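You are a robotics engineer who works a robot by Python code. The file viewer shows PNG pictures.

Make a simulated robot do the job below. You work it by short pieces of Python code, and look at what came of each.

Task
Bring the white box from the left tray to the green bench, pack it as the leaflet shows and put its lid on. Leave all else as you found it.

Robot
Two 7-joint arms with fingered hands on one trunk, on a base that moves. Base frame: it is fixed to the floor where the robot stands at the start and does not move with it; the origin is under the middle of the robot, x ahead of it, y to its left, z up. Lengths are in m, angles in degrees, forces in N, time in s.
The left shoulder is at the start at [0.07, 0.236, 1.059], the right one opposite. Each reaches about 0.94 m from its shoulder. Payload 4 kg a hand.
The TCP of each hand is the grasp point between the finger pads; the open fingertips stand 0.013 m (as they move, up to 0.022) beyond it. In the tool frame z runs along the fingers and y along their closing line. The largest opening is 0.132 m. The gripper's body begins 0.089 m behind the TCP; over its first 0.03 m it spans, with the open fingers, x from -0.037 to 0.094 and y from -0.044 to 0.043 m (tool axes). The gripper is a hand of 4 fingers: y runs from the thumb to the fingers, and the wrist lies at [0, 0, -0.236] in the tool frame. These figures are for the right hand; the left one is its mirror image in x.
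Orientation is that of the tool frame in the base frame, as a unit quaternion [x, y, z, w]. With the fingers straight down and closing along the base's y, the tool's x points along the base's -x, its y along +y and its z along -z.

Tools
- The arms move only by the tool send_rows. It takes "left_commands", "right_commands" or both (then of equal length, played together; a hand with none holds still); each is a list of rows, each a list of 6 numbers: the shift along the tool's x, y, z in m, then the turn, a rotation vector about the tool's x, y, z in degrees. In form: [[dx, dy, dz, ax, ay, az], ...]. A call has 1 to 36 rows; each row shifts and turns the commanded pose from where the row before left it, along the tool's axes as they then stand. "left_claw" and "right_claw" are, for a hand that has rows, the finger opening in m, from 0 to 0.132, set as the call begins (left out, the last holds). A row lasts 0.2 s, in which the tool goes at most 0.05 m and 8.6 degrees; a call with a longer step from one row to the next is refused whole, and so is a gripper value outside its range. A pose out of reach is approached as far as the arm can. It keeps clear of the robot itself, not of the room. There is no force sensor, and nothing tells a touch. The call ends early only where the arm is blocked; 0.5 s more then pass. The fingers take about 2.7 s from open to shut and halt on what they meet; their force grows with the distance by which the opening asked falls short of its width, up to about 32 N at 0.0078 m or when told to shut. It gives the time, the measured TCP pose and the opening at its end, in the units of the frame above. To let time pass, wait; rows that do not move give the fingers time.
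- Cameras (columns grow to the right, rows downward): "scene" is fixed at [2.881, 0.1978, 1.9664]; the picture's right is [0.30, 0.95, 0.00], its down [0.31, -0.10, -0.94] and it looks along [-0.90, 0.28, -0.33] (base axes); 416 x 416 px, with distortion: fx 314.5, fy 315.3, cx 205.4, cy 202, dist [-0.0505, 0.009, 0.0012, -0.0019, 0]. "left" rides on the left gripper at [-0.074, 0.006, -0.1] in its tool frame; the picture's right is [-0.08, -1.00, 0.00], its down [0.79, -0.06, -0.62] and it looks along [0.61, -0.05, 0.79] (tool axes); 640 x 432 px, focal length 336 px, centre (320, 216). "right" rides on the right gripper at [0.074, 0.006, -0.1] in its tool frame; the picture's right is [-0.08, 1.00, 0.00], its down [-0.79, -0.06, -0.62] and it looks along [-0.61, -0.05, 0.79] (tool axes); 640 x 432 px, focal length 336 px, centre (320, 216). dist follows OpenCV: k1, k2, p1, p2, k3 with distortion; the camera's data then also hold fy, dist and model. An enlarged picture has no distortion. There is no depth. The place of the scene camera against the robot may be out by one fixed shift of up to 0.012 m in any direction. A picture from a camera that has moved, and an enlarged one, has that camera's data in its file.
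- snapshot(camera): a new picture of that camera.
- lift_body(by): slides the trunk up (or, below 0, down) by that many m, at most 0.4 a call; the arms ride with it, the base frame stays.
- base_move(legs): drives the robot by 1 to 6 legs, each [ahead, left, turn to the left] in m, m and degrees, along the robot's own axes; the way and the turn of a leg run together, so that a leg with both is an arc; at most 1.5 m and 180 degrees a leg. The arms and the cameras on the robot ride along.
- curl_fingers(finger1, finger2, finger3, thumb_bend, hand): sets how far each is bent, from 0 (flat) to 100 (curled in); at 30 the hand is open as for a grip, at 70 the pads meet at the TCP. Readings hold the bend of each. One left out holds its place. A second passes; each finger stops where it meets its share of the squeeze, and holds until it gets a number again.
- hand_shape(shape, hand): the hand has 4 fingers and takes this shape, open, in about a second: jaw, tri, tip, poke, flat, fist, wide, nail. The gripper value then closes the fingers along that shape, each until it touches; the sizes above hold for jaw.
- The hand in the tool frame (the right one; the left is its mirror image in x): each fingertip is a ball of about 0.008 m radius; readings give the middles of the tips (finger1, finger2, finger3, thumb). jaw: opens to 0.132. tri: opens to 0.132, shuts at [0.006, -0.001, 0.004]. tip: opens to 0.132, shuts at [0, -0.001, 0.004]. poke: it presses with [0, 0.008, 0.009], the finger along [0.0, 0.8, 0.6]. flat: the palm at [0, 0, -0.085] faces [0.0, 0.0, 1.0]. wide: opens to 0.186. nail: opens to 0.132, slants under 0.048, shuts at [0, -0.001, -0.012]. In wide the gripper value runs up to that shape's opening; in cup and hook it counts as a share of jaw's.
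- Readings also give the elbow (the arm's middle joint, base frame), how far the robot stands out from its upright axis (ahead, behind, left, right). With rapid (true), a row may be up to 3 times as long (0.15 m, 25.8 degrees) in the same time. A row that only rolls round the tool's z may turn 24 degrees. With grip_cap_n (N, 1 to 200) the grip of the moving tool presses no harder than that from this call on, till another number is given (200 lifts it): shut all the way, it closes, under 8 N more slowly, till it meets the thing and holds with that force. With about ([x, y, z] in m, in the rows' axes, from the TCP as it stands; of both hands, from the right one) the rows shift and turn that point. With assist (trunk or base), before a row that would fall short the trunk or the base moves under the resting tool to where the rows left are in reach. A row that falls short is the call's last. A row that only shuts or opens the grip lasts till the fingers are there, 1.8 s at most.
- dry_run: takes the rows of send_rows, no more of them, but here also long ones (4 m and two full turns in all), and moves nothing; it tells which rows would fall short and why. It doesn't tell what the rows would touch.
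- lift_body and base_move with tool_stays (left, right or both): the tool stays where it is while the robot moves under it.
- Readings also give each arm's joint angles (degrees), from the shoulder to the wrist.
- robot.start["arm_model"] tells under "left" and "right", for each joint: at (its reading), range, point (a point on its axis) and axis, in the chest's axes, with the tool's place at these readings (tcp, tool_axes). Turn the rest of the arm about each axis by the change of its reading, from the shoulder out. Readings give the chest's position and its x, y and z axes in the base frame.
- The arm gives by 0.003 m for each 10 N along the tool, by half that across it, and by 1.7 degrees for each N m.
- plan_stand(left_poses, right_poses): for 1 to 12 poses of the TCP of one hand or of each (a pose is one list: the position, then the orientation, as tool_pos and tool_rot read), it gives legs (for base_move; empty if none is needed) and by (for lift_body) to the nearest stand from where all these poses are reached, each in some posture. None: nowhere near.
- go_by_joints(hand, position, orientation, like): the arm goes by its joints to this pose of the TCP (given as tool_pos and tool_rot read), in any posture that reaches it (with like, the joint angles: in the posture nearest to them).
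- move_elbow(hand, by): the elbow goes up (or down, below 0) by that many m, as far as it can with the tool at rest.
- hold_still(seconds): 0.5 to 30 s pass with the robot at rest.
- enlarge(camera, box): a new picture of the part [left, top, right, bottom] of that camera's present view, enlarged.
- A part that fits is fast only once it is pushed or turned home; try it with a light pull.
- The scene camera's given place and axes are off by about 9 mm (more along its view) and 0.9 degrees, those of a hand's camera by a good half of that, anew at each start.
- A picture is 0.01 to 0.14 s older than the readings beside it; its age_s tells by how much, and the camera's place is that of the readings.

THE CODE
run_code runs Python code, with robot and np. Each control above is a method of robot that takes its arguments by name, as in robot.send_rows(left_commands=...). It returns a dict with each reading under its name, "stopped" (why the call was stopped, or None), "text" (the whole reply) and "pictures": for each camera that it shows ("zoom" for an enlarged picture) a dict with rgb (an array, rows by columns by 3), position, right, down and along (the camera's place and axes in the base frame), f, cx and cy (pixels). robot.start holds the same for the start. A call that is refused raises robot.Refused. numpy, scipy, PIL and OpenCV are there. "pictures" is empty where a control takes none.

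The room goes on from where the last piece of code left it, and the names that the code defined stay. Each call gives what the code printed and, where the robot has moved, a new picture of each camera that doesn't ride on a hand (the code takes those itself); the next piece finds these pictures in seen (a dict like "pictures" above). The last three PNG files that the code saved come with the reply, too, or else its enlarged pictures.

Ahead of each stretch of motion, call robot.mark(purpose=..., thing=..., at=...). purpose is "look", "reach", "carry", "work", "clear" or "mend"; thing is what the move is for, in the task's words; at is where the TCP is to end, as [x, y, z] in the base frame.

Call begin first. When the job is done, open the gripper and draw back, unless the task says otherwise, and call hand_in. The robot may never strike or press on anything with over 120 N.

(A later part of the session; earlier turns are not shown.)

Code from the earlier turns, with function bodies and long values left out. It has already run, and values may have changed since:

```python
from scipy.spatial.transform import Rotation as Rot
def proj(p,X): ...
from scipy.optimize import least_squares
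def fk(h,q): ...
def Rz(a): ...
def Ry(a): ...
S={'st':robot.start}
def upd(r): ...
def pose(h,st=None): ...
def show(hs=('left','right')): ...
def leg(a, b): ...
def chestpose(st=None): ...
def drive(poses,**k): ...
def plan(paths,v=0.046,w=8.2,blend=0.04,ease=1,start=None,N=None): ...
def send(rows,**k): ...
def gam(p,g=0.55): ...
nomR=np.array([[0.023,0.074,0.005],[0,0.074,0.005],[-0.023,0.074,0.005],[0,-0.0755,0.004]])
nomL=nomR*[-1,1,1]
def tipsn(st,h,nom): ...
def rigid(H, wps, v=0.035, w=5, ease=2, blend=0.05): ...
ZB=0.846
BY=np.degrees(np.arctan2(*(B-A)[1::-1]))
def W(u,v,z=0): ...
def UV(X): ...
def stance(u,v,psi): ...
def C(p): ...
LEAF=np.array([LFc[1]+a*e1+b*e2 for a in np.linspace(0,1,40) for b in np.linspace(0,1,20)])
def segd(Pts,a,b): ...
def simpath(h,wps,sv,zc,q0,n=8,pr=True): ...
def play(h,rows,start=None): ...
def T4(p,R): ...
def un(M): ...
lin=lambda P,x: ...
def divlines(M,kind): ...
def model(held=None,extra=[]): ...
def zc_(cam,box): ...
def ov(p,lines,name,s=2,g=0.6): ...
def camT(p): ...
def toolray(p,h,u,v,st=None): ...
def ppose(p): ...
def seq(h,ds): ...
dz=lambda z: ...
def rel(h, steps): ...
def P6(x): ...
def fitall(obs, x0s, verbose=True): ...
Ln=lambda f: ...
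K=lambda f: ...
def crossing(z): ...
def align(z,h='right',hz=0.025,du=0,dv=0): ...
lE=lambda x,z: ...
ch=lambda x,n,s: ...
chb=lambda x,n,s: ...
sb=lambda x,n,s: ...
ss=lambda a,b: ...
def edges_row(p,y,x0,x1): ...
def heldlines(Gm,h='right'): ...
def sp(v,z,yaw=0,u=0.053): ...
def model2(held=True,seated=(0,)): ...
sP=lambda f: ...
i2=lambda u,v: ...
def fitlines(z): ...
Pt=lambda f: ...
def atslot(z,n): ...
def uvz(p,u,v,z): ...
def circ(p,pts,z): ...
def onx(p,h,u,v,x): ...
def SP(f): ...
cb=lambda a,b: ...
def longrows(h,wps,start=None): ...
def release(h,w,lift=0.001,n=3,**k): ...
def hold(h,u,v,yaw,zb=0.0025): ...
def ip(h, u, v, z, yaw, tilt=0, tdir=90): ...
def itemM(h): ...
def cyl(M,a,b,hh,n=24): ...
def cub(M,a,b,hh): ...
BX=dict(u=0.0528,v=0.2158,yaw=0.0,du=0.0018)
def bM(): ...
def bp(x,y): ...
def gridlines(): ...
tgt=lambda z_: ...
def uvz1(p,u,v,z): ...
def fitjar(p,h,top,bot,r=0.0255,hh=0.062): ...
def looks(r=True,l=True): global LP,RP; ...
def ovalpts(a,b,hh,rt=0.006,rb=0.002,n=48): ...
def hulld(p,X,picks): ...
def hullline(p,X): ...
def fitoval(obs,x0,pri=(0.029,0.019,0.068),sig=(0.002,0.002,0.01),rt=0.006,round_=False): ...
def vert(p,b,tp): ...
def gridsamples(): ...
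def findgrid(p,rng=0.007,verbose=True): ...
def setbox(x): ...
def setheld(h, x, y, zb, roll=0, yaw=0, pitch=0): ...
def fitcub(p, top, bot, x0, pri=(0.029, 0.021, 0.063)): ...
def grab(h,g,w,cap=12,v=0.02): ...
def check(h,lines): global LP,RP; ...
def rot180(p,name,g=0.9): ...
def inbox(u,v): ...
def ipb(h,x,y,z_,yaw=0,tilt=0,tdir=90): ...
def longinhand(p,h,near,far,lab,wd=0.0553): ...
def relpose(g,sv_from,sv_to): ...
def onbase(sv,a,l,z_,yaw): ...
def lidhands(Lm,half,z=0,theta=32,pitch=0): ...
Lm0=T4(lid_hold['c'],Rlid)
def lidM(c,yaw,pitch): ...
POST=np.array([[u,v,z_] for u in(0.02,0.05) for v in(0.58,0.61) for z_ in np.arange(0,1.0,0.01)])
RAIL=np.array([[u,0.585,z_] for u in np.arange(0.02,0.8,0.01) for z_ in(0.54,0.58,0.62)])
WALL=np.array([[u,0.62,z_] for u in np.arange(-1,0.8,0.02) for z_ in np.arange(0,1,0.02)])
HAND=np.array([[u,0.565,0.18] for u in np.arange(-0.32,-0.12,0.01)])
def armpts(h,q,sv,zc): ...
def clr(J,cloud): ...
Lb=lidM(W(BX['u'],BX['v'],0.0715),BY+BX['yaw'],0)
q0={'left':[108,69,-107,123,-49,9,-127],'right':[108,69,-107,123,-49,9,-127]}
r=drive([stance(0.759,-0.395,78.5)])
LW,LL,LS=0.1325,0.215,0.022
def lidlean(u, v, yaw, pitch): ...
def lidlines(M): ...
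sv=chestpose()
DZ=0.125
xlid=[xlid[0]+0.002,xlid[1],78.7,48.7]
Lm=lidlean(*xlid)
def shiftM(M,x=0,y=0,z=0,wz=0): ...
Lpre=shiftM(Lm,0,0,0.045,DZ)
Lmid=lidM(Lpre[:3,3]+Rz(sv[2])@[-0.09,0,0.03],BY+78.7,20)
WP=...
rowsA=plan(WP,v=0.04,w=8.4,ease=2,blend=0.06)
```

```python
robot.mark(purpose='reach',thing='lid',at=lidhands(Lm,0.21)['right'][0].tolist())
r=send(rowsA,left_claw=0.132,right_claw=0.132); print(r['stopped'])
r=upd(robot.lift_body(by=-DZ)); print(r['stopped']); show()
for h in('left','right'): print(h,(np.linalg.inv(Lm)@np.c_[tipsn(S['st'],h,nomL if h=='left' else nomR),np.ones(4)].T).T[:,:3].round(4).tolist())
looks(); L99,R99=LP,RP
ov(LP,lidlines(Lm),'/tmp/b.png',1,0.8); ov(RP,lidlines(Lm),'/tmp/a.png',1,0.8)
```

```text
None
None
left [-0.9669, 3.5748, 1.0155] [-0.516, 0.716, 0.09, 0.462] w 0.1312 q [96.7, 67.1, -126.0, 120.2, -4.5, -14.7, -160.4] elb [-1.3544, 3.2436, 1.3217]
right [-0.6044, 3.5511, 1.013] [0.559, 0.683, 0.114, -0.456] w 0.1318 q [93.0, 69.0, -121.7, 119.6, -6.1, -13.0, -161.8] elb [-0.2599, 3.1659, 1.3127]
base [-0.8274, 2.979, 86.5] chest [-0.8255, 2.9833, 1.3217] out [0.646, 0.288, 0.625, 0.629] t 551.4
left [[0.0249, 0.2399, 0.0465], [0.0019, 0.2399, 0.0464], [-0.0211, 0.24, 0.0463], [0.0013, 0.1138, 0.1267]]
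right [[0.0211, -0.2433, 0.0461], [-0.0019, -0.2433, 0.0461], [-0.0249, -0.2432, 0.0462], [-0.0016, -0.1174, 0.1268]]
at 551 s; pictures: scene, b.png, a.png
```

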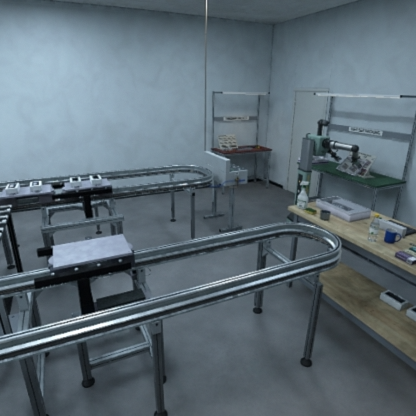

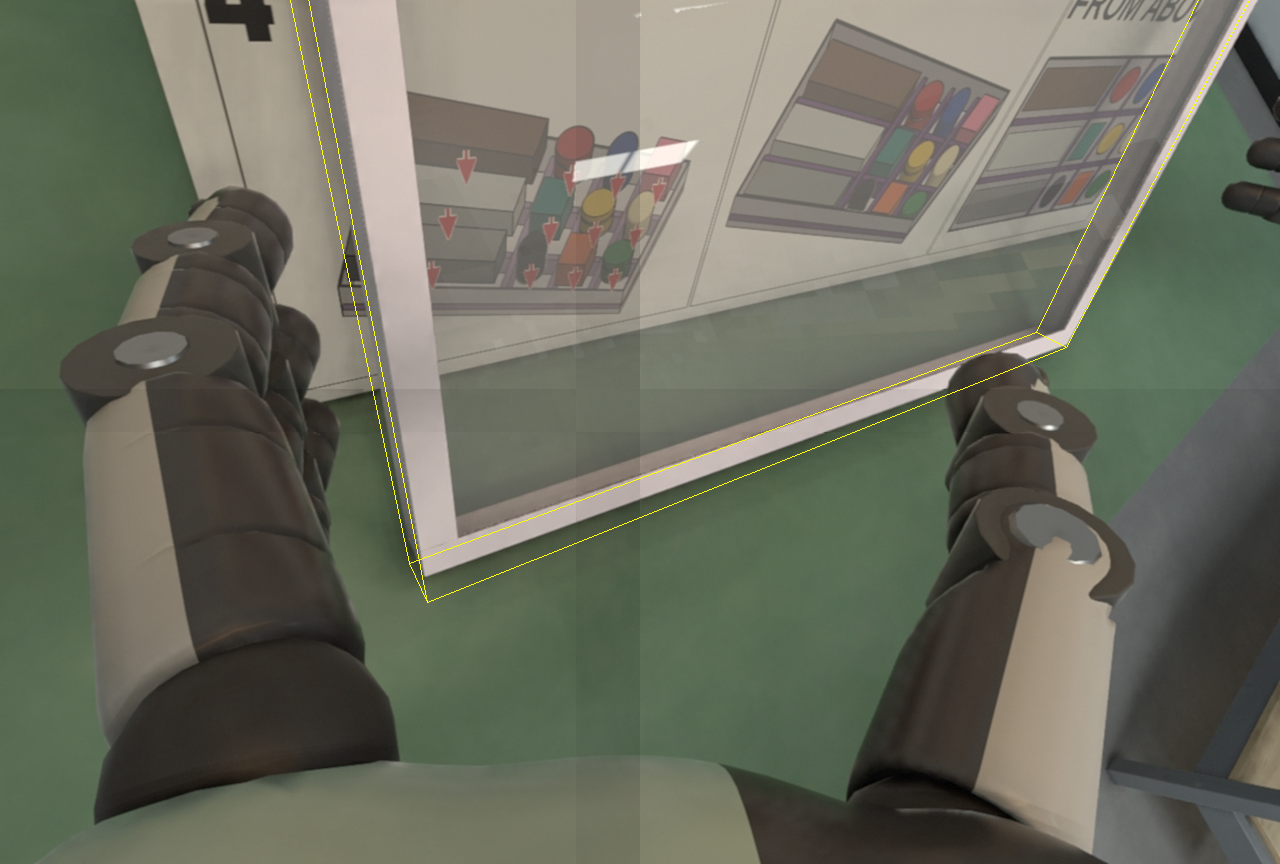

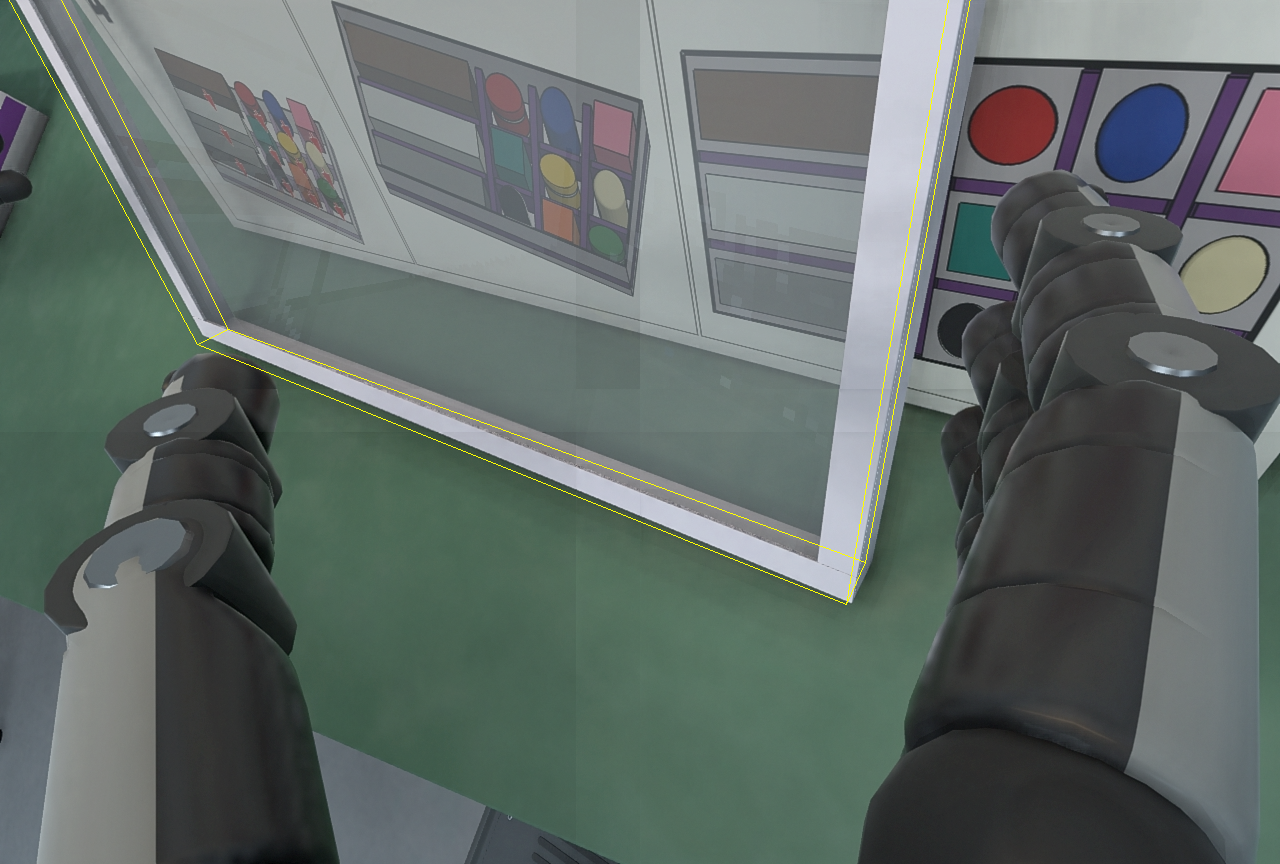

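```python
from PIL import Image
def crops(items,name):
    tiles=[]
    for p,(cx,cy) in items:
        im=gam(p,0.8); x0=int(np.clip(cx-60,0,1280-120)); y0=int(np.clip(cy-60,0,864-120))
        t=Image.fromarray(np.asarray(im).astype(np.uint8)[y0:y0+120,x0:x0+120]).resize((360,360),Image.BICUBIC); tiles.append(t); print((x0,y0),end=' ')
    n=len(tiles); cols=4; out=Image.new('RGB',(360*cols,360*((n+cols-1)//cols)))
    for i,t in enumerate(tiles): out.paste(t,(360*(i%cols),360*(i//cols)))
    out.save(name)
crops([(LP,(425,560)),(LP,(1060,340)),(LP,(330,0)),(LP,(1230,0)),(RP,(850,580)),(RP,(210,330)),(RP,(960,0)),(RP,(30,0))],'/tmp/c.png')
```

```text
(365, 500) (1000, 280) (270, 0) (1160, 0) (790, 520) (150, 270) (900, 0) (0, 0)
at 551 s; pictures: c.png
```

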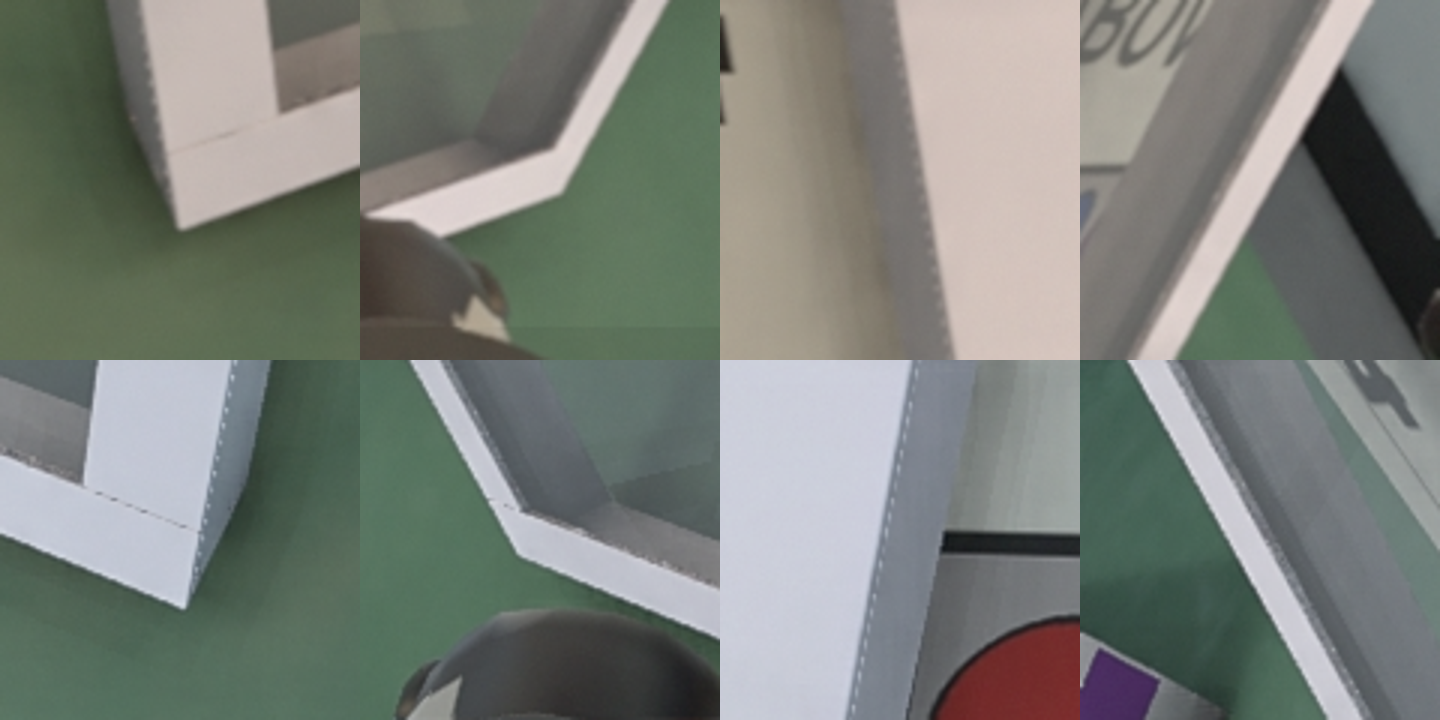

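```python
def pline(p,M,A,B,uv):
    a,b=proj(p,(M@np.r_[A,1])[:3]),proj(p,(M@np.r_[B,1])[:3]); d=(b-a)/np.linalg.norm(b-a); e=np.array(uv)-a; return d[0]*e[1]-d[1]*e[0]
def fitlid(obs,M0,free=True,pr=True):
    def mk(x): return M0@T4(x[:3],Rot.from_rotvec(np.radians(x[3:6])).as_matrix())
    def res(x):
        M=mk(x); w,l,s=x[6:9]; out=[]
        for p,pts,lns in obs:
            for (sx,sy,sz),uv in pts: out+=list(proj(p,(M@[sx*w,sy*l,0.0115-sz*s,1])[:3])-np.array(uv))
            for (sy,sz),uv in lns: out.append(pline(p,M,[-w,sy*l,0.0115-sz*s],[0,sy*l,0.0115-sz*s],uv))
        return np.r_[np.array(out)/1.5,(x[6:9]-[LW,LL,LS])/np.array([1e-4,0.002 if free else 1e-4,0.002])]
    s=least_squares(res,np.r_[np.zeros(6),LW,LL,LS],x_scale=[1e-3]*3+[0.5]*3+[1e-3]*3)
    if pr: print(s.x.round(4),s.fun.round(1))
    return mk(s.x)
oL=(LP,[((-1,1,0),(425,577)),((-1,1,1),(408.7,540.7)),((-1,-1,0),(1068,343.7))],[((1,0),(328.3,0)),((1,1),(311,0)),((-1,0),(1257.3,0))])
oR=(RP,[((-1,-1,0),(852,603)),((-1,-1,1),(872.7,561.7)),((-1,1,0),(202.7,335))],[((-1,0),(964,0)),((-1,1),(985.7,0)),((1,0),(16,0))])
Ma=fitlid([oL,oR],Lm); Ml=fitlid([oL],Lm,False); Mr=fitlid([oR],Lm,False)
def tipsin(M,h,st=None): return (np.linalg.inv(M)@np.c_[tipsn(st or S['st'],h,nomL if h=='left' else nomR),np.ones(4)].T).T[:,:3]
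for nm,M in(('both',Ma),('L',Ml),('R',Mr)):
    print(nm,UV(M[:3,3]).round(4),'pitch',np.degrees(np.arcsin(M[2,0])).round(1),'low edge',[UV((M@[-LW,s*LL,0.0115-LS,1])[:3]).round(4).tolist() for s in(1,-1)])
    for h in('left','right'): print('   ',h,tipsin(M,h)[:3].round(4).tolist())
```

```text
[ 0.0042 -0.0034 -0.0007 -0.6625 -1.1425 -0.6339  0.1325  0.2147  0.0212] [ 0.8  1.3  0.4  0.3 -0.4  0.3 -0.   0.5 -1.5 -0.3 -0.9 -0.9 -0.6  0.4 -1.3 -0.4 -0.4 -1.  -0.  -0.1 -0.4]
[ 0.005  -0.0038 -0.0014 -0.6288 -0.7049 -0.8119  0.1325  0.215   0.0207] [ 0.1  0.1 -0.  -0.2  0.   0.1 -0.1  0.2  0.   0.   0.  -0.6]
[ 0.0037 -0.0032 -0.0002 -0.6415 -1.0083 -0.4585  0.1325  0.215   0.0216] [ 0.2  0.1 -0.2 -0.1 -0.   0.   0.1 -0.1 -0.   0.   0.  -0.2]
both [0.8953 0.2447 0.1117] pitch 49.8 low edge [[0.6687, 0.2145, 0.0038], [1.089, 0.1235, 0.0034]]
    left [[0.019, 0.243, 0.0495], [-0.004, 0.2427, 0.0499], [-0.027, 0.2425, 0.0502]]
    right [[0.0205, -0.2402, 0.0436], [-0.0025, -0.2404, 0.0441], [-0.0255, -0.2406, 0.0446]]
L [0.8959 0.2457 0.1118] pitch 49.4 low edge [[0.6688, 0.2151, 0.0052], [1.0889, 0.1235, 0.0036]]
    left [[0.017, 0.2434, 0.0503], [-0.006, 0.2431, 0.0505], [-0.029, 0.2428, 0.0506]]
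    right [[0.02, -0.2398, 0.0446], [-0.003, -0.2401, 0.0449], [-0.026, -0.2404, 0.0453]]
R [0.895  0.2441 0.1117] pitch 49.7 low edge [[0.6686, 0.2131, 0.0035], [1.0891, 0.1231, 0.0041]]
    left [[0.02, 0.2427, 0.049], [-0.003, 0.2426, 0.0493], [-0.026, 0.2424, 0.0496]]
    right [[0.0201, -0.2405, 0.0433], [-0.0029, -0.2406, 0.0437], [-0.0259, -0.2407, 0.0441]]
at 551 s; pictures: none, as the robot has not moved
```

```python
Lm=Ma
robot.mark(purpose='reach',thing='lid',at=lidhands(Lm,0.208)['right'][0].tolist())
w1=lidhands(Lm,0.228,0.004); w2=lidhands(Lm,0.222,0.0)
r=send(plan({h:[w1[h],w2[h]] for h in w1},v=0.014,ease=2,blend=0.006)); print(r['stopped'])
for h in('left','right'): print('   ',h,tipsin(Lm,h)[:3].round(4).tolist())
looks()
ov(LP,lidlines(Lm),'/tmp/b.png',1,0.8); ov(RP,lidlines(Lm),'/tmp/a.png',1,0.8)
```

```text
None
    left [[0.0224, 0.2313, -0.0015], [-0.0006, 0.2312, -0.0014], [-0.0236, 0.2311, -0.0014]]
    right [[0.0206, -0.2274, -0.0001], [-0.0024, -0.2274, -0.0001], [-0.0254, -0.2273, -0.0001]]
at 554 s; pictures: scene, b.png, a.png
```

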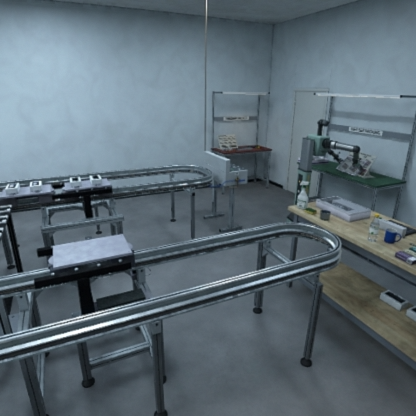

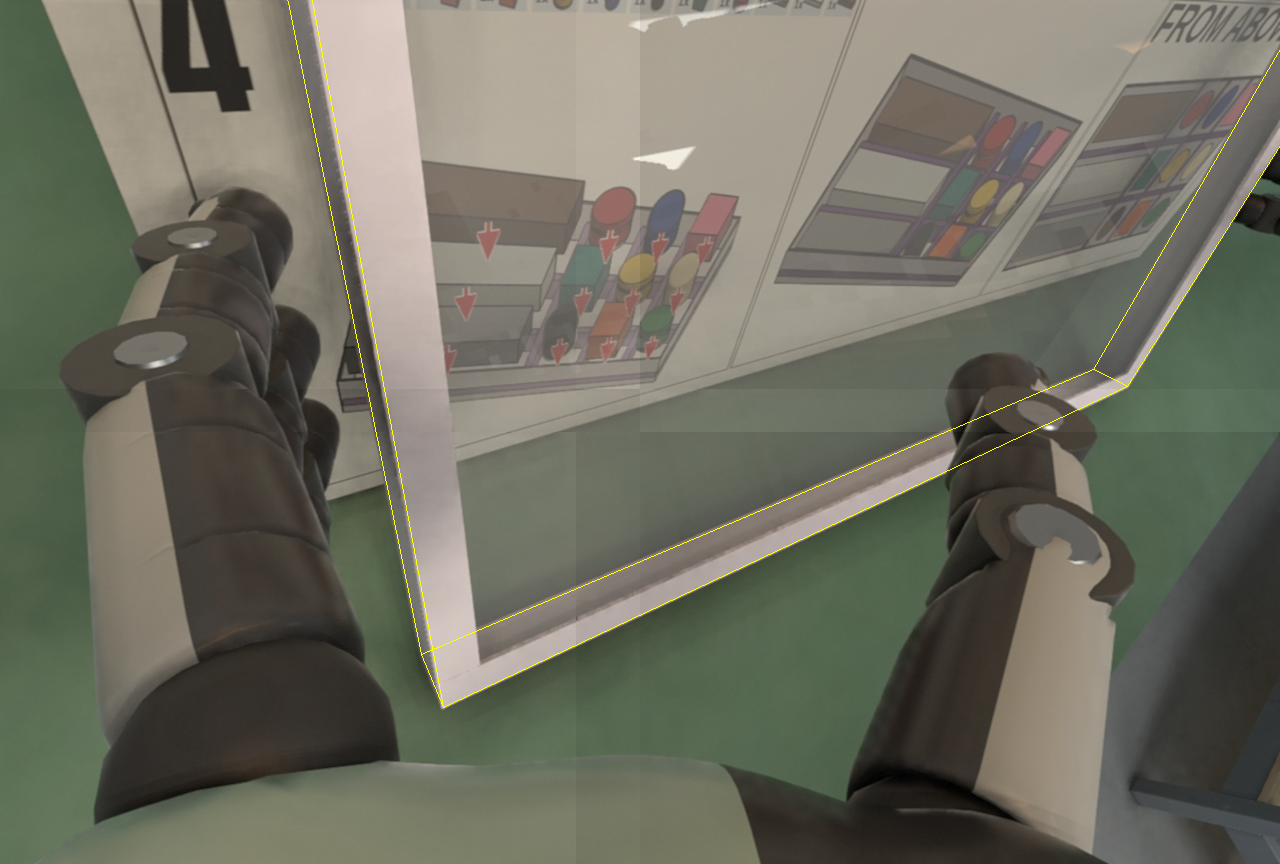

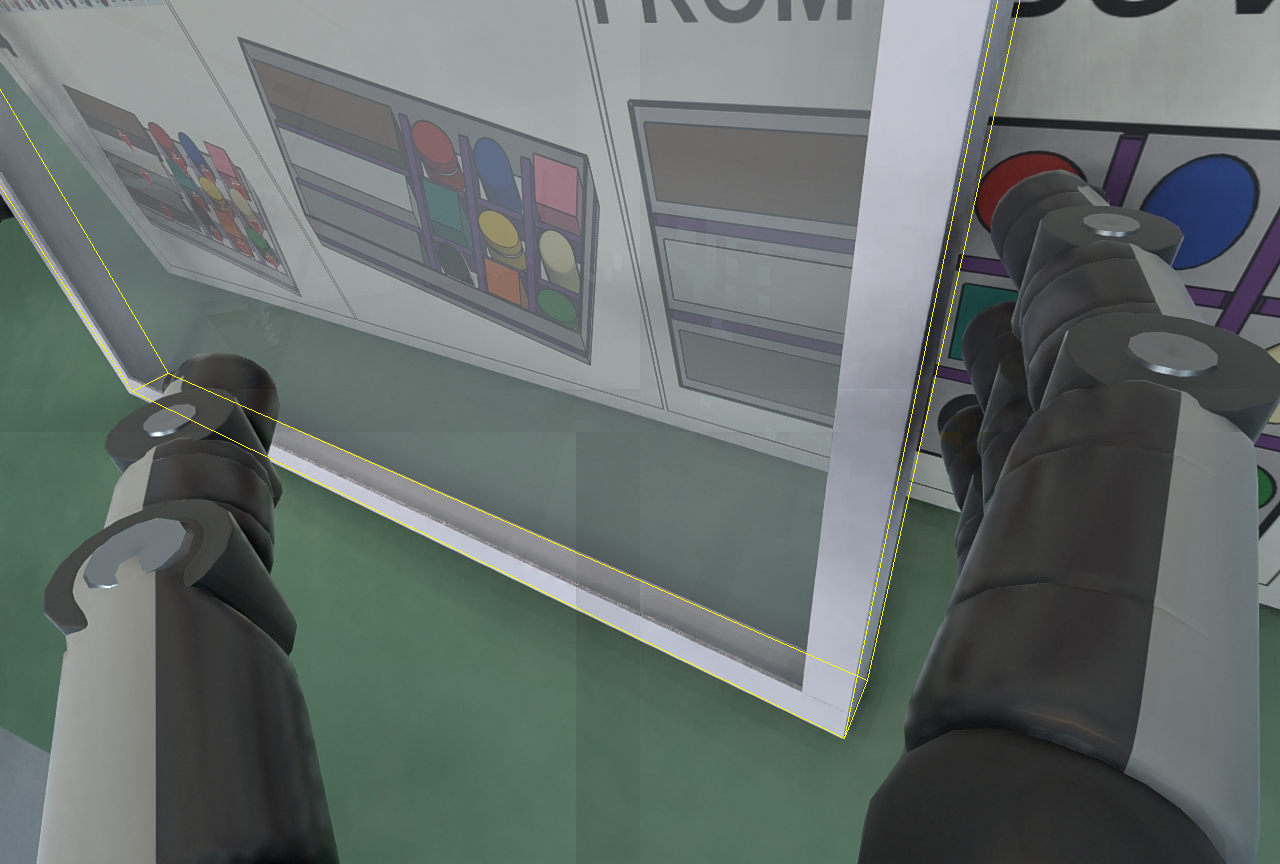

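```python
svF=stance(-0.345,-0.025,24); sv=chestpose()
def lidcloud(M): return np.array([UV((M@[x,y,z_,1])[:3]) for x in np.linspace(-LW,LW,7) for y in np.linspace(-LL,LL,9) for z_ in(0.0115,-0.01)])
from scipy.spatial import cKDTree
TL=cKDTree(LEAF)
def carryM(s,a,l,z_,yaw): return lidM(np.r_[s[:2],0]+Rz(s[2])@[a,l,ZB+z_],s[2]+yaw,0)
for a,l,z_,yaw in [(0.52,0,0.17,0),(0.52,-0.02,0.17,-10),(0.52,-0.04,0.18,-15),(0.51,-0.05,0.18,-20),(0.50,-0.07,0.18,-25),(0.50,-0.10,0.17,-29)]:
    Mc=carryM(sv,a,l,z_,yaw); print((a,l,z_,yaw),'leaf',TL.query(lidcloud(Mc))[0].min().round(3))
    for h in('left','right'):
        q=simpath(h,[lidhands(lidM(Lm[:3,3]+Rz(sv[2])@[-0.05,0,0.05],sv[2],35),0.208)[h],lidhands(Mc,0.208)[h]],sv,1.322,S['st'][h+'_joint angles'],n=5,pr=False)
        J=armpts(h,q,svF,1.322); J0=armpts(h,q,sv,1.322); err=np.linalg.norm(J0[-1]-UV(lidhands(Mc,0.208)[h][0]))
        print('    ',h,q.round(0),'err',err.round(4),'elb at F',J[3].round(2),[float(round(clr(J,c_),3)) for c_ in(POST,RAIL,WALL,HAND)] if h=='left' else '')
```

```text
(0.52, 0, 0.17, 0) leaf 0.058
     left [ 112.   53. -119.  108.  -47.   27. -118.] err 0.0 elb at F [-0.28  0.55  0.55] [0.08, 0.095, 0.015, 0.235]
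     right [ 108.   53. -115.  107.  -50.   26. -119.] err 0.0 elb at F [ 0.12 -0.36  0.54] 
(0.52, -0.02, 0.17, -10) leaf 0.032
     left [ 110.   43. -120.   97.  -47.   35. -128.] err 0.0 elb at F [-0.23  0.52  0.56] [0.072, 0.083, 0.037, 0.267]
     right [ 110.   62. -114.  117.  -50.   18. -110.] err 0.0 elb at F [ 0.1  -0.4   0.53] 
(0.52, -0.04, 0.18, -15) leaf 0.024
     left [ 111.   37. -120.   91.  -48.   40. -131.] err 0.0 elb at F [-0.2   0.5   0.57] [0.08, 0.087, 0.056, 0.299]
     right [ 112.   67. -114.  122.  -52.   16. -106.] err 0.0 elb at F [ 0.08 -0.43  0.52] 
(0.51, -0.05, 0.18, -20) leaf 0.019
     left [ 110.   33. -121.   87.  -48.   43. -135.] err 0.0 elb at F [-0.18  0.49  0.57] [0.088, 0.094, 0.072, 0.315]
     right [ 112.   72. -114.  128.  -52.   11. -100.] err 0.0 elb at F [ 0.07 -0.45  0.52] 
(0.5, -0.07, 0.18, -25) leaf 0.016
     left [ 110.   27. -122.   83.  -47.   47. -138.] err 0.0 elb at F [-0.15  0.47  0.57] [0.103, 0.108, 0.093, 0.336]
     right [ 114.   78. -114.  134.  -54.    8.  -96.] err 0.0 elb at F [ 0.04 -0.48  0.51] 
(0.5, -0.1, 0.17, -29) leaf 0.007
     left [ 108.   20. -123.   77.  -46.   50. -140.] err 0.0 elb at F [-0.12  0.44  0.57] [0.123, 0.128, 0.123, 0.346]
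     right [ 113.   83. -114.  135.  -56.    6.  -97.] err 0.0 elb at F [ 0.02 -0.5   0.49]
at 554 s; pictures: none, as the robot has not moved
```

```python
robot.mark(purpose='reach',thing='lid',at=lidhands(Lm,0.208)['right'][0].tolist())
w3=lidhands(Lm,0.208,0.0)
r=send(plan({h:[w3[h]] for h in w3},v=0.005,ease=1)); print(r['stopped'])
for h in('left','right'): print('   ',h,tipsin(Lm,h)[:3].round(4).tolist(),S['st'][h+'_fingertips'],S['st'][h+'_grip_width'])
Mc=carryM(sv,0.51,-0.035,0.185,-14)
M1=shiftM(Lm,0,0,0.012,0.014)
M2=lidM(Lm[:3,3]+Rz(sv[2])@[-0.06,-0.005,0.05],sv[2]-2,34)
def liftrows(Ms,M0,**k):
    H={h:un(np.linalg.inv(M0)@T4(*pose(h))) for h in('left','right')}
    Hn=lidhands(np.eye(4),0.208)
    return rigid(Hn,[un(np.linalg.inv(M0)@M) for M in Ms],**k)
rowsB=liftrows([M1,M2,Mc],Lm,v=0.022,w=4.5,ease=2,blend=0.03); print(len(rowsB['left_commands']))
Hn=lidhands(np.eye(4),0.208)
tr=[T4(p,R)@np.linalg.inv(T4(*Hn['right'])) for p,R in play('right',rowsB)]
print([ (float(TL.query(lidcloud(M))[0].min().round(3)),float(lidcloud(M)[:,2].min().round(3))) for M in tr])
print(robot.dry_run(**rowsB)['text'][:300])
```

```text
None
    left [[0.0224, 0.2177, -0.0002], [-0.0006, 0.2177, -0.0001], [-0.0236, 0.2177, 0.0]] [[-0.0225, 0.0761, 0.0039], [0.0005, 0.076, 0.0038], [0.023, 0.0761, 0.0035], [0.0004, -0.0756, 0.003]] 0.1312
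    right [[0.0257, -0.222, -0.0008], [0.0027, -0.2221, -0.0007], [-0.0203, -0.2221, -0.0007]] [[0.0221, 0.0767, 0.0042], [0.0, 0.0769, 0.0036], [-0.0232, 0.0766, 0.0044], [0.0006, -0.0759, 0.0043]] 0.1317
15
[(0.006, 0.003), (0.005, 0.01), (0.018, 0.022), (0.024, 0.036), (0.027, 0.05), (0.032, 0.065), (0.037, 0.079), (0.036, 0.091), (0.034, 0.102), (0.033, 0.113), (0.032, 0.125), (0.031, 0.137), (0.031, 0.15), (0.031, 0.163), (0.032, 0.171), (0.033, 0.174)]
every row is in reach
left fingertips at the last pose, as now bent (base frame): [[-0.958, 3.577, 1.031], [-0.965, 3.555, 1.031], [-0.972, 3.533, 1.031], [-0.842, 3.516, 1.112]]
right fingertips at the last pose, as now bent (base frame): [[-0.54, 3.447, 1.032], [-0.547, 3.425, 1.032], [-0.553, 3.4
at 555 s; pictures: scene
```

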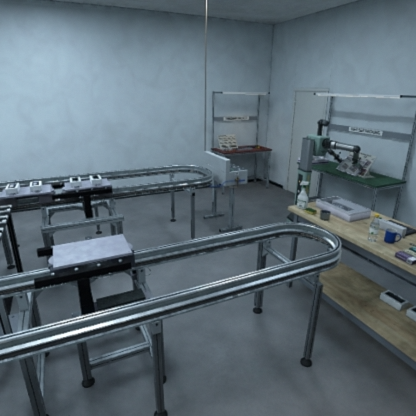

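```python
robot.mark(purpose='carry',thing='lid',at=lidhands(Lb,0.208)['right'][0].tolist())
r=send(rowsB); print(r['stopped']); show()
for h in('left','right'): print('   ',h,tipsin(Mc,h)[:3].round(4).tolist(),S['st'][h+'_fingertips'])
looks(); L100,R100=LP,RP
ov(LP,lidlines(Mc),'/tmp/b.png',1,0.8); ov(RP,lidlines(Mc),'/tmp/a.png',1,0.8)
```

```text
None
left [-0.9101, 3.5382, 1.0738] [-0.572, 0.776, -0.216, 0.157] w 0.1311 q [112.1, 39.6, -119.6, 95.3, -49.0, 37.3, -129.0] elb [-1.2402, 3.3491, 1.418]
right [-0.603, 3.4448, 1.0774] [0.778, 0.568, -0.159, -0.216] w 0.1316 q [113.6, 67.1, -114.2, 122.5, -53.1, 16.7, -106.1] elb [-0.2659, 3.1686, 1.378]
base [-0.8274, 2.979, 86.5] chest [-0.8252, 2.9845, 1.3233] out [0.667, 0.288, 0.519, 0.622] t 558.5
    left [[0.0227, 0.2203, 0.0004], [-0.0003, 0.2201, 0.0004], [-0.0233, 0.22, 0.0005]] [[-0.0227, 0.074, 0.0054], [0.0, 0.0752, 0.0057], [0.0235, 0.0742, 0.005], [-0.0003, -0.0754, 0.0028]]
    right [[0.0267, -0.2225, 0.0038], [0.0037, -0.2225, 0.0039], [-0.0193, -0.2224, 0.0039]] [[0.0228, 0.0744, 0.0052], [0.0, 0.0736, 0.0051], [-0.0231, 0.0733, 0.0047], [-0.0001, -0.0757, 0.0034]]
at 558 s; pictures: scene, b.png, a.png
```

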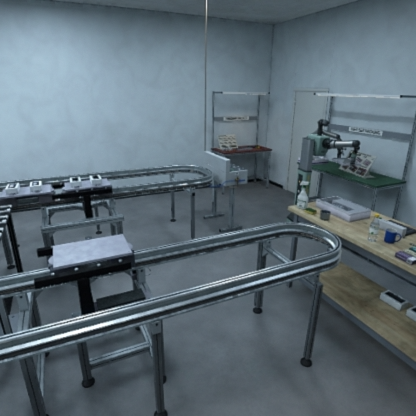

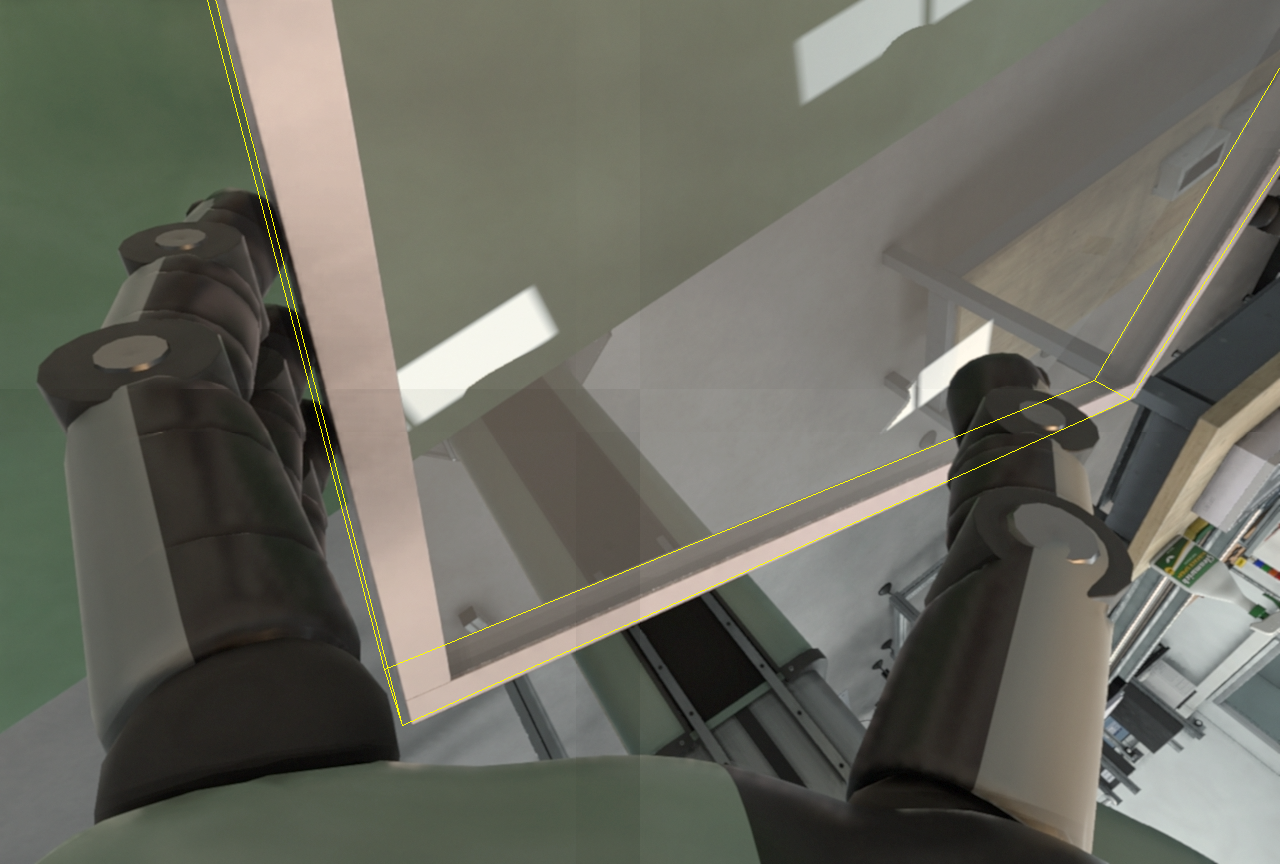

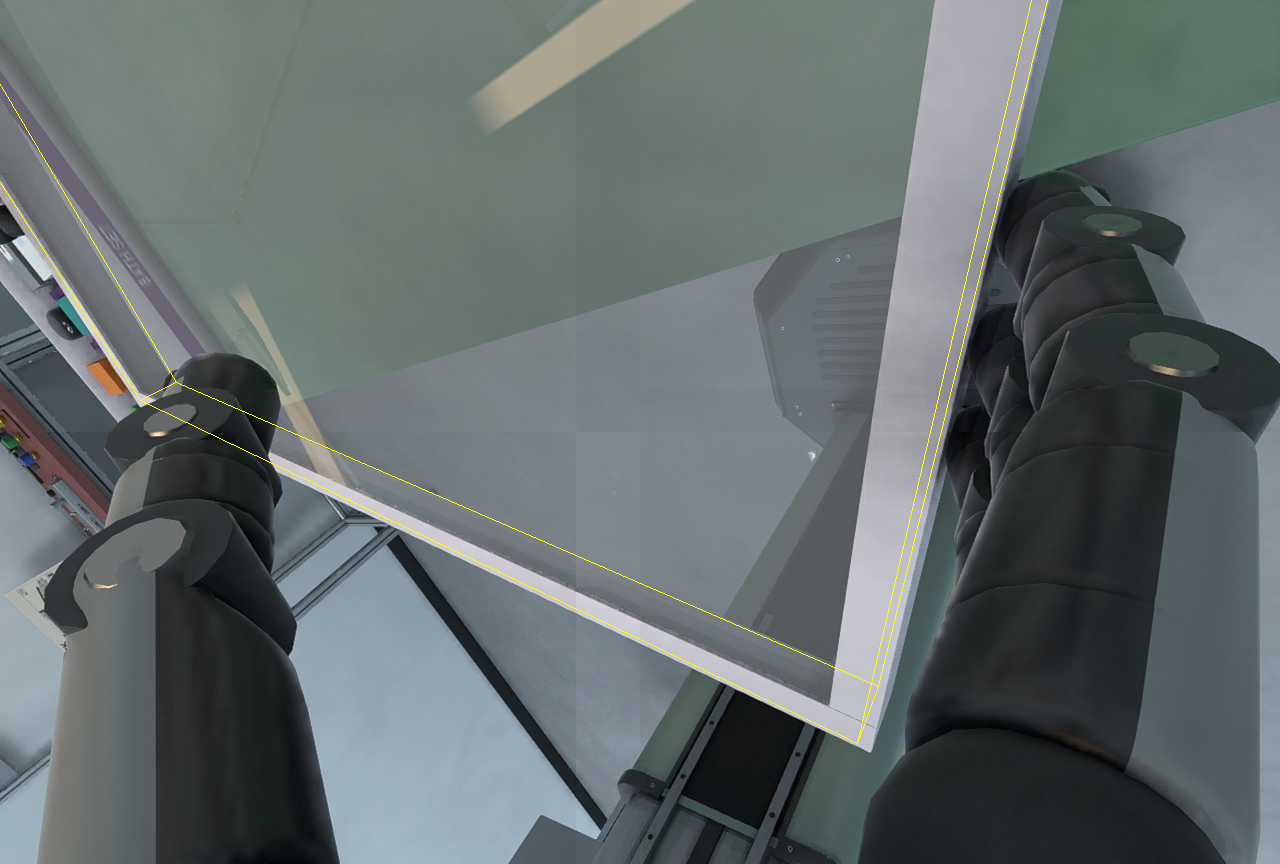

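```python
sv=chestpose(); sv0=sv.copy(); sv0[:2]-=Rz(sv[2])[:2,:2]@[0.003,0]
route=[stance(0.25,-0.42,78),stance(-0.22,-0.36,50),stance(-0.335,-0.03,21)]
def arcpts(a,b,n=12):
    l=leg(a,b); out=[]; x=np.array(a,float).copy()
    for k in range(n*10):
        x[:2]+=Rz(x[2]+l[2]/(n*20))[:2,:2]@np.array(l[:2])/(n*10); x[2]+=l[2]/(n*10)
        if (k+1)%10==0: out.append(x.copy())
    return out
Mrel=np.linalg.inv(T4(np.r_[sv0[:2],0],Rz(sv0[2])))@Mc
a=sv0; TP=cKDTree(POST)
for b in route:
    pts=arcpts(a,b); print('end err',(pts[-1]-b).round(3))
    for s in pts[1::2]:
        M=T4(np.r_[s[:2],0],Rz(s[2]))@Mrel; cl=lidcloud(M)
        J=armpts('left',S['st']['left_joint angles'],s,1.3233); Jr=armpts('right',S['st']['right_joint angles'],s,1.3233); B=UV(np.r_[s[:2],0])
        print(B[:2].round(2),round(s[2]-BY),'leg',np.linalg.norm(B[:2]-[0.04,0.04]).round(3),'lid-leaf',TL.query(cl)[0].min().round(3),'lid-post',TP.query(cl)[0].min().round(3),'L arm',[float(round(clr(J,c_),3)) for c_ in(LEAF,POST,RAIL,WALL)],'R leaf',round(clr(Jr,LEAF),3),'R elb v',Jr[3,1].round(2))
    a=b
print(UV(M[:3,3]))
```

```text
end err [-0. -0.  0.]
[ 0.68 -0.4 ] 78 leg 0.773 lid-leaf 0.055 lid-post 0.683 L arm [0.168, 0.555, 0.338, 0.358] R leaf 0.229 R elb v -0.29
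[ 0.59 -0.4 ] 78 leg 0.707 lid-leaf 0.086 lid-post 0.609 L arm [0.191, 0.509, 0.342, 0.362] R leaf 0.249 R elb v -0.3
[ 0.51 -0.41] 78 leg 0.646 lid-leaf 0.122 lid-post 0.537 L arm [0.234, 0.459, 0.346, 0.367] R leaf 0.268 R elb v -0.3
[ 0.42 -0.41] 78 leg 0.591 lid-leaf 0.157 lid-post 0.47 L arm [0.294, 0.41, 0.35, 0.371] R leaf 0.288 R elb v -0.31
[ 0.34 -0.42] 78 leg 0.543 lid-leaf 0.192 lid-post 0.41 L arm [0.361, 0.372, 0.353, 0.374] R leaf 0.307 R elb v -0.31
[ 0.25 -0.42] 78 leg 0.506 lid-leaf 0.229 lid-post 0.358 L arm [0.434, 0.348, 0.357, 0.378] R leaf 0.33 R elb v -0.32
end err [-0. -0. -0.]
[ 0.17 -0.43] 73 leg 0.484 lid-leaf 0.27 lid-post 0.354 L arm [0.467, 0.342, 0.356, 0.377] R leaf 0.371 R elb v -0.37
[ 0.09 -0.43] 69 leg 0.468 lid-leaf 0.311 lid-post 0.349 L arm [0.499, 0.335, 0.353, 0.374] R leaf 0.412 R elb v -0.42
[ 0.01 -0.42] 64 leg 0.46 lid-leaf 0.352 lid-post 0.343 L arm [0.531, 0.328, 0.347, 0.368] R leaf 0.454 R elb v -0.46
[-0.07 -0.41] 59 leg 0.458 lid-leaf 0.393 lid-post 0.338 L arm [0.562, 0.32, 0.34, 0.36] R leaf 0.496 R elb v -0.49
[-0.14 -0.39] 55 leg 0.464 lid-leaf 0.434 lid-post 0.332 L arm [0.593, 0.311, 0.331, 0.35] R leaf 0.539 R elb v -0.52
[-0.22 -0.36] 50 leg 0.477 lid-leaf 0.475 lid-post 0.326 L arm [0.623, 0.301, 0.321, 0.338] R leaf 0.581 R elb v -0.54
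end err [-0.  0. -0.]
[-0.25 -0.31] 45 leg 0.455 lid-leaf 0.471 lid-post 0.312 L arm [0.607, 0.267, 0.288, 0.306] R leaf 0.582 R elb v -0.54
[-0.28 -0.26] 40 leg 0.434 lid-leaf 0.464 lid-post 0.302 L arm [0.589, 0.235, 0.252, 0.265] R leaf 0.582 R elb v -0.53
[-0.3 -0.2] 35 leg 0.416 lid-leaf 0.455 lid-post 0.296 L arm [0.57, 0.207, 0.217, 0.21] R leaf 0.582 R elb v -0.52
[-0.32 -0.15] 31 leg 0.401 lid-leaf 0.441 lid-post 0.286 L arm [0.55, 0.174, 0.18, 0.158] R leaf 0.58 R elb v -0.5
[-0.33 -0.09] 26 leg 0.389 lid-leaf 0.425 lid-post 0.272 L arm [0.529, 0.135, 0.14, 0.109] R leaf 0.578 R elb v -0.48
[-0.34 -0.03] 21 leg 0.381 lid-leaf 0.404 lid-post 0.254 L arm [0.507, 0.092, 0.097, 0.062] R leaf 0.575 R elb v -0.46
[0.1552 0.1206 0.185 ]
at 558 s; pictures: none, as the robot has not moved
```

```python
r=drive(route); print(r['stopped']); show()
sv=chestpose(); svn=sv.copy(); svn[:2]-=Rz(sv[2])[:2,:2]@[0.003,0]
print(UV(np.r_[svn[:2],0]),svn[2]-BY)
Mnow=T4(np.r_[svn[:2],0],Rz(svn[2]))@Mrel
for h in('left','right'): print('   ',h,tipsin(Mnow,h)[:3].round(4).tolist(),S['st'][h+'_fingertips'])
looks(); L101,R101=LP,RP
ov(LP,lidlines(Mnow)+gridlines(),'/tmp/b.png',1,0.8); ov(RP,lidlines(Mnow)+gridlines(),'/tmp/a.png',1,0.8)
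```

```text
legs [[-0.128, 0.495, -0.512], [-0.154, 0.453, -28.0], [0.099, 0.339, -29.0]]
None
left [-1.5438, 3.5713, 1.0745] [-0.122, 0.956, -0.263, 0.034] w 0.1314 q [112.1, 39.6, -119.6, 95.3, -49.0, 37.4, -129.2] elb [-1.877, 3.7527, 1.4178]
right [-1.4601, 3.2607, 1.0752] [0.956, 0.121, -0.035, -0.265] w 0.1321 q [113.6, 67.0, -114.2, 122.5, -53.2, 16.7, -106.0] elb [-1.5164, 2.8339, 1.3752]
base [-1.9734, 3.2061, 28.2] chest [-1.9699, 3.2071, 1.3248] out [0.667, 0.288, 0.518, 0.622] t 605.9
[-0.3449 -0.0153 -0.846 ] 20.401270009245437
    left [[0.0236, 0.2198, 0.0014], [0.0006, 0.2197, 0.0013], [-0.0224, 0.2196, 0.0013]] [[-0.0228, 0.0742, 0.0063], [0.0, 0.0752, 0.0057], [0.0235, 0.0742, 0.005], [-0.0003, -0.0754, 0.0028]]
    right [[0.0283, -0.2238, 0.0017], [0.0053, -0.2238, 0.0018], [-0.0177, -0.2239, 0.0019]] [[0.0228, 0.0744, 0.0052], [0.0, 0.0736, 0.0051], [-0.0231, 0.0733, 0.0047], [-0.0001, -0.0757, 0.0034]]
at 606 s; pictures: scene, b.png, a.png
```

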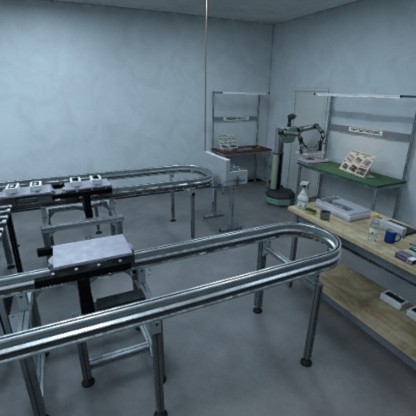

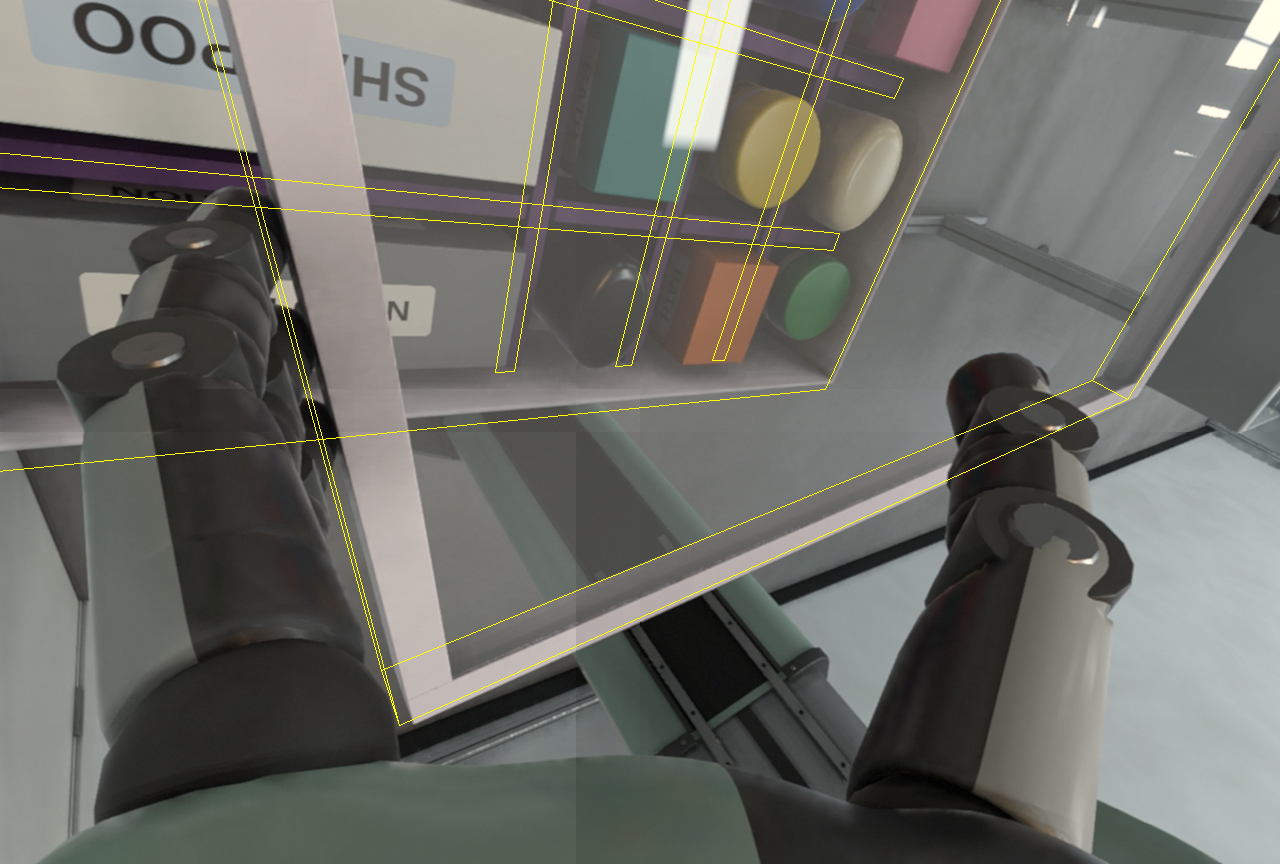

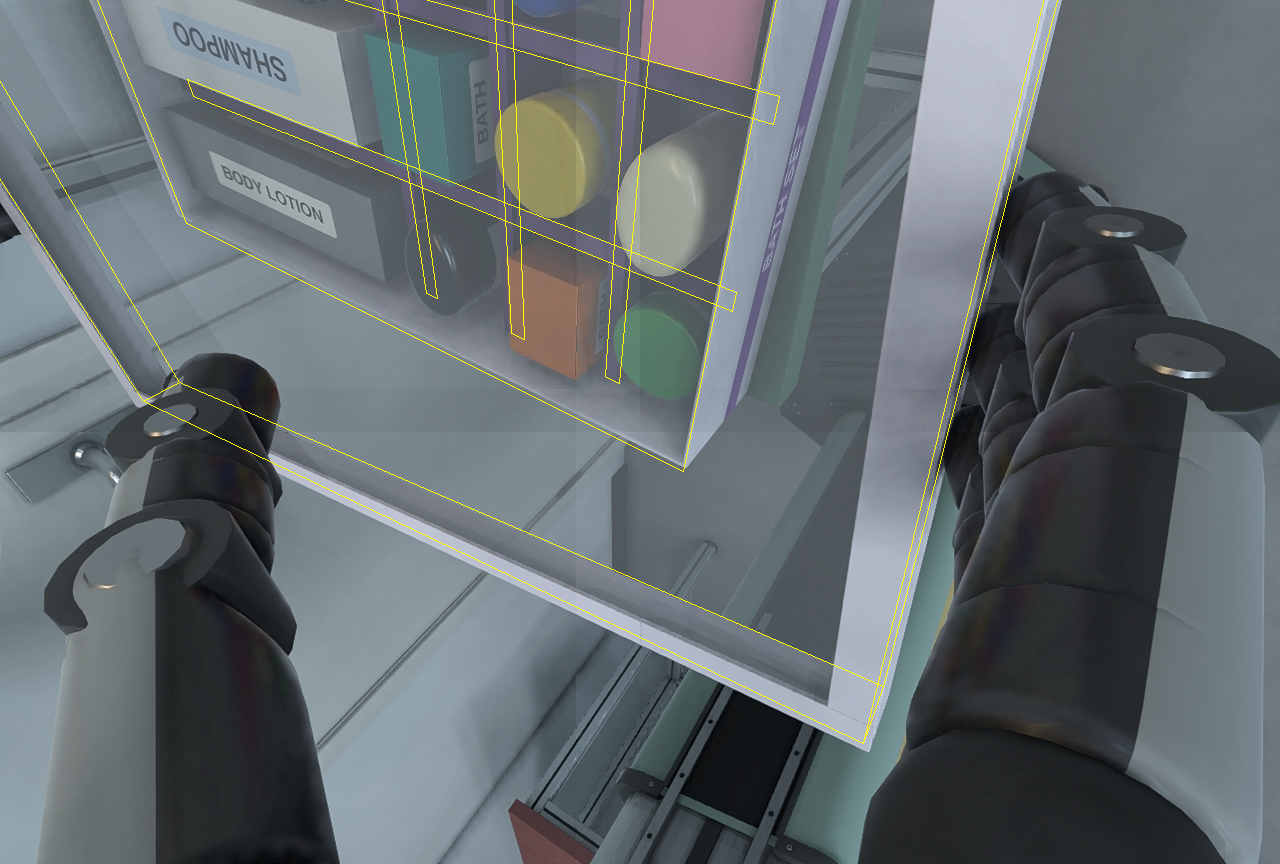

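```python
crops([(LP,(420,700)),(LP,(1120,390)),(LP,(230,0)),(LP,(1250,200)),(RP,(860,720)),(RP,(150,390)),(RP,(1040,0)),(RP,(30,200)),
       (LP,(820,380)),(LP,(30,440)),(LP,(990,0)),(LP,(440,410)),(RP,(685,450)),(RP,(185,210)),(RP,(100,0)),(RP,(775,0))],'/tmp/c.png')
```

```text
(360, 640) (1060, 330) (170, 0) (1160, 140) (800, 660) (90, 330) (980, 0) (0, 140) (760, 320) (0, 380) (930, 0) (380, 350) (625, 390) (125, 150) (40, 0) (715, 0)
at 606 s; pictures: c.png
```

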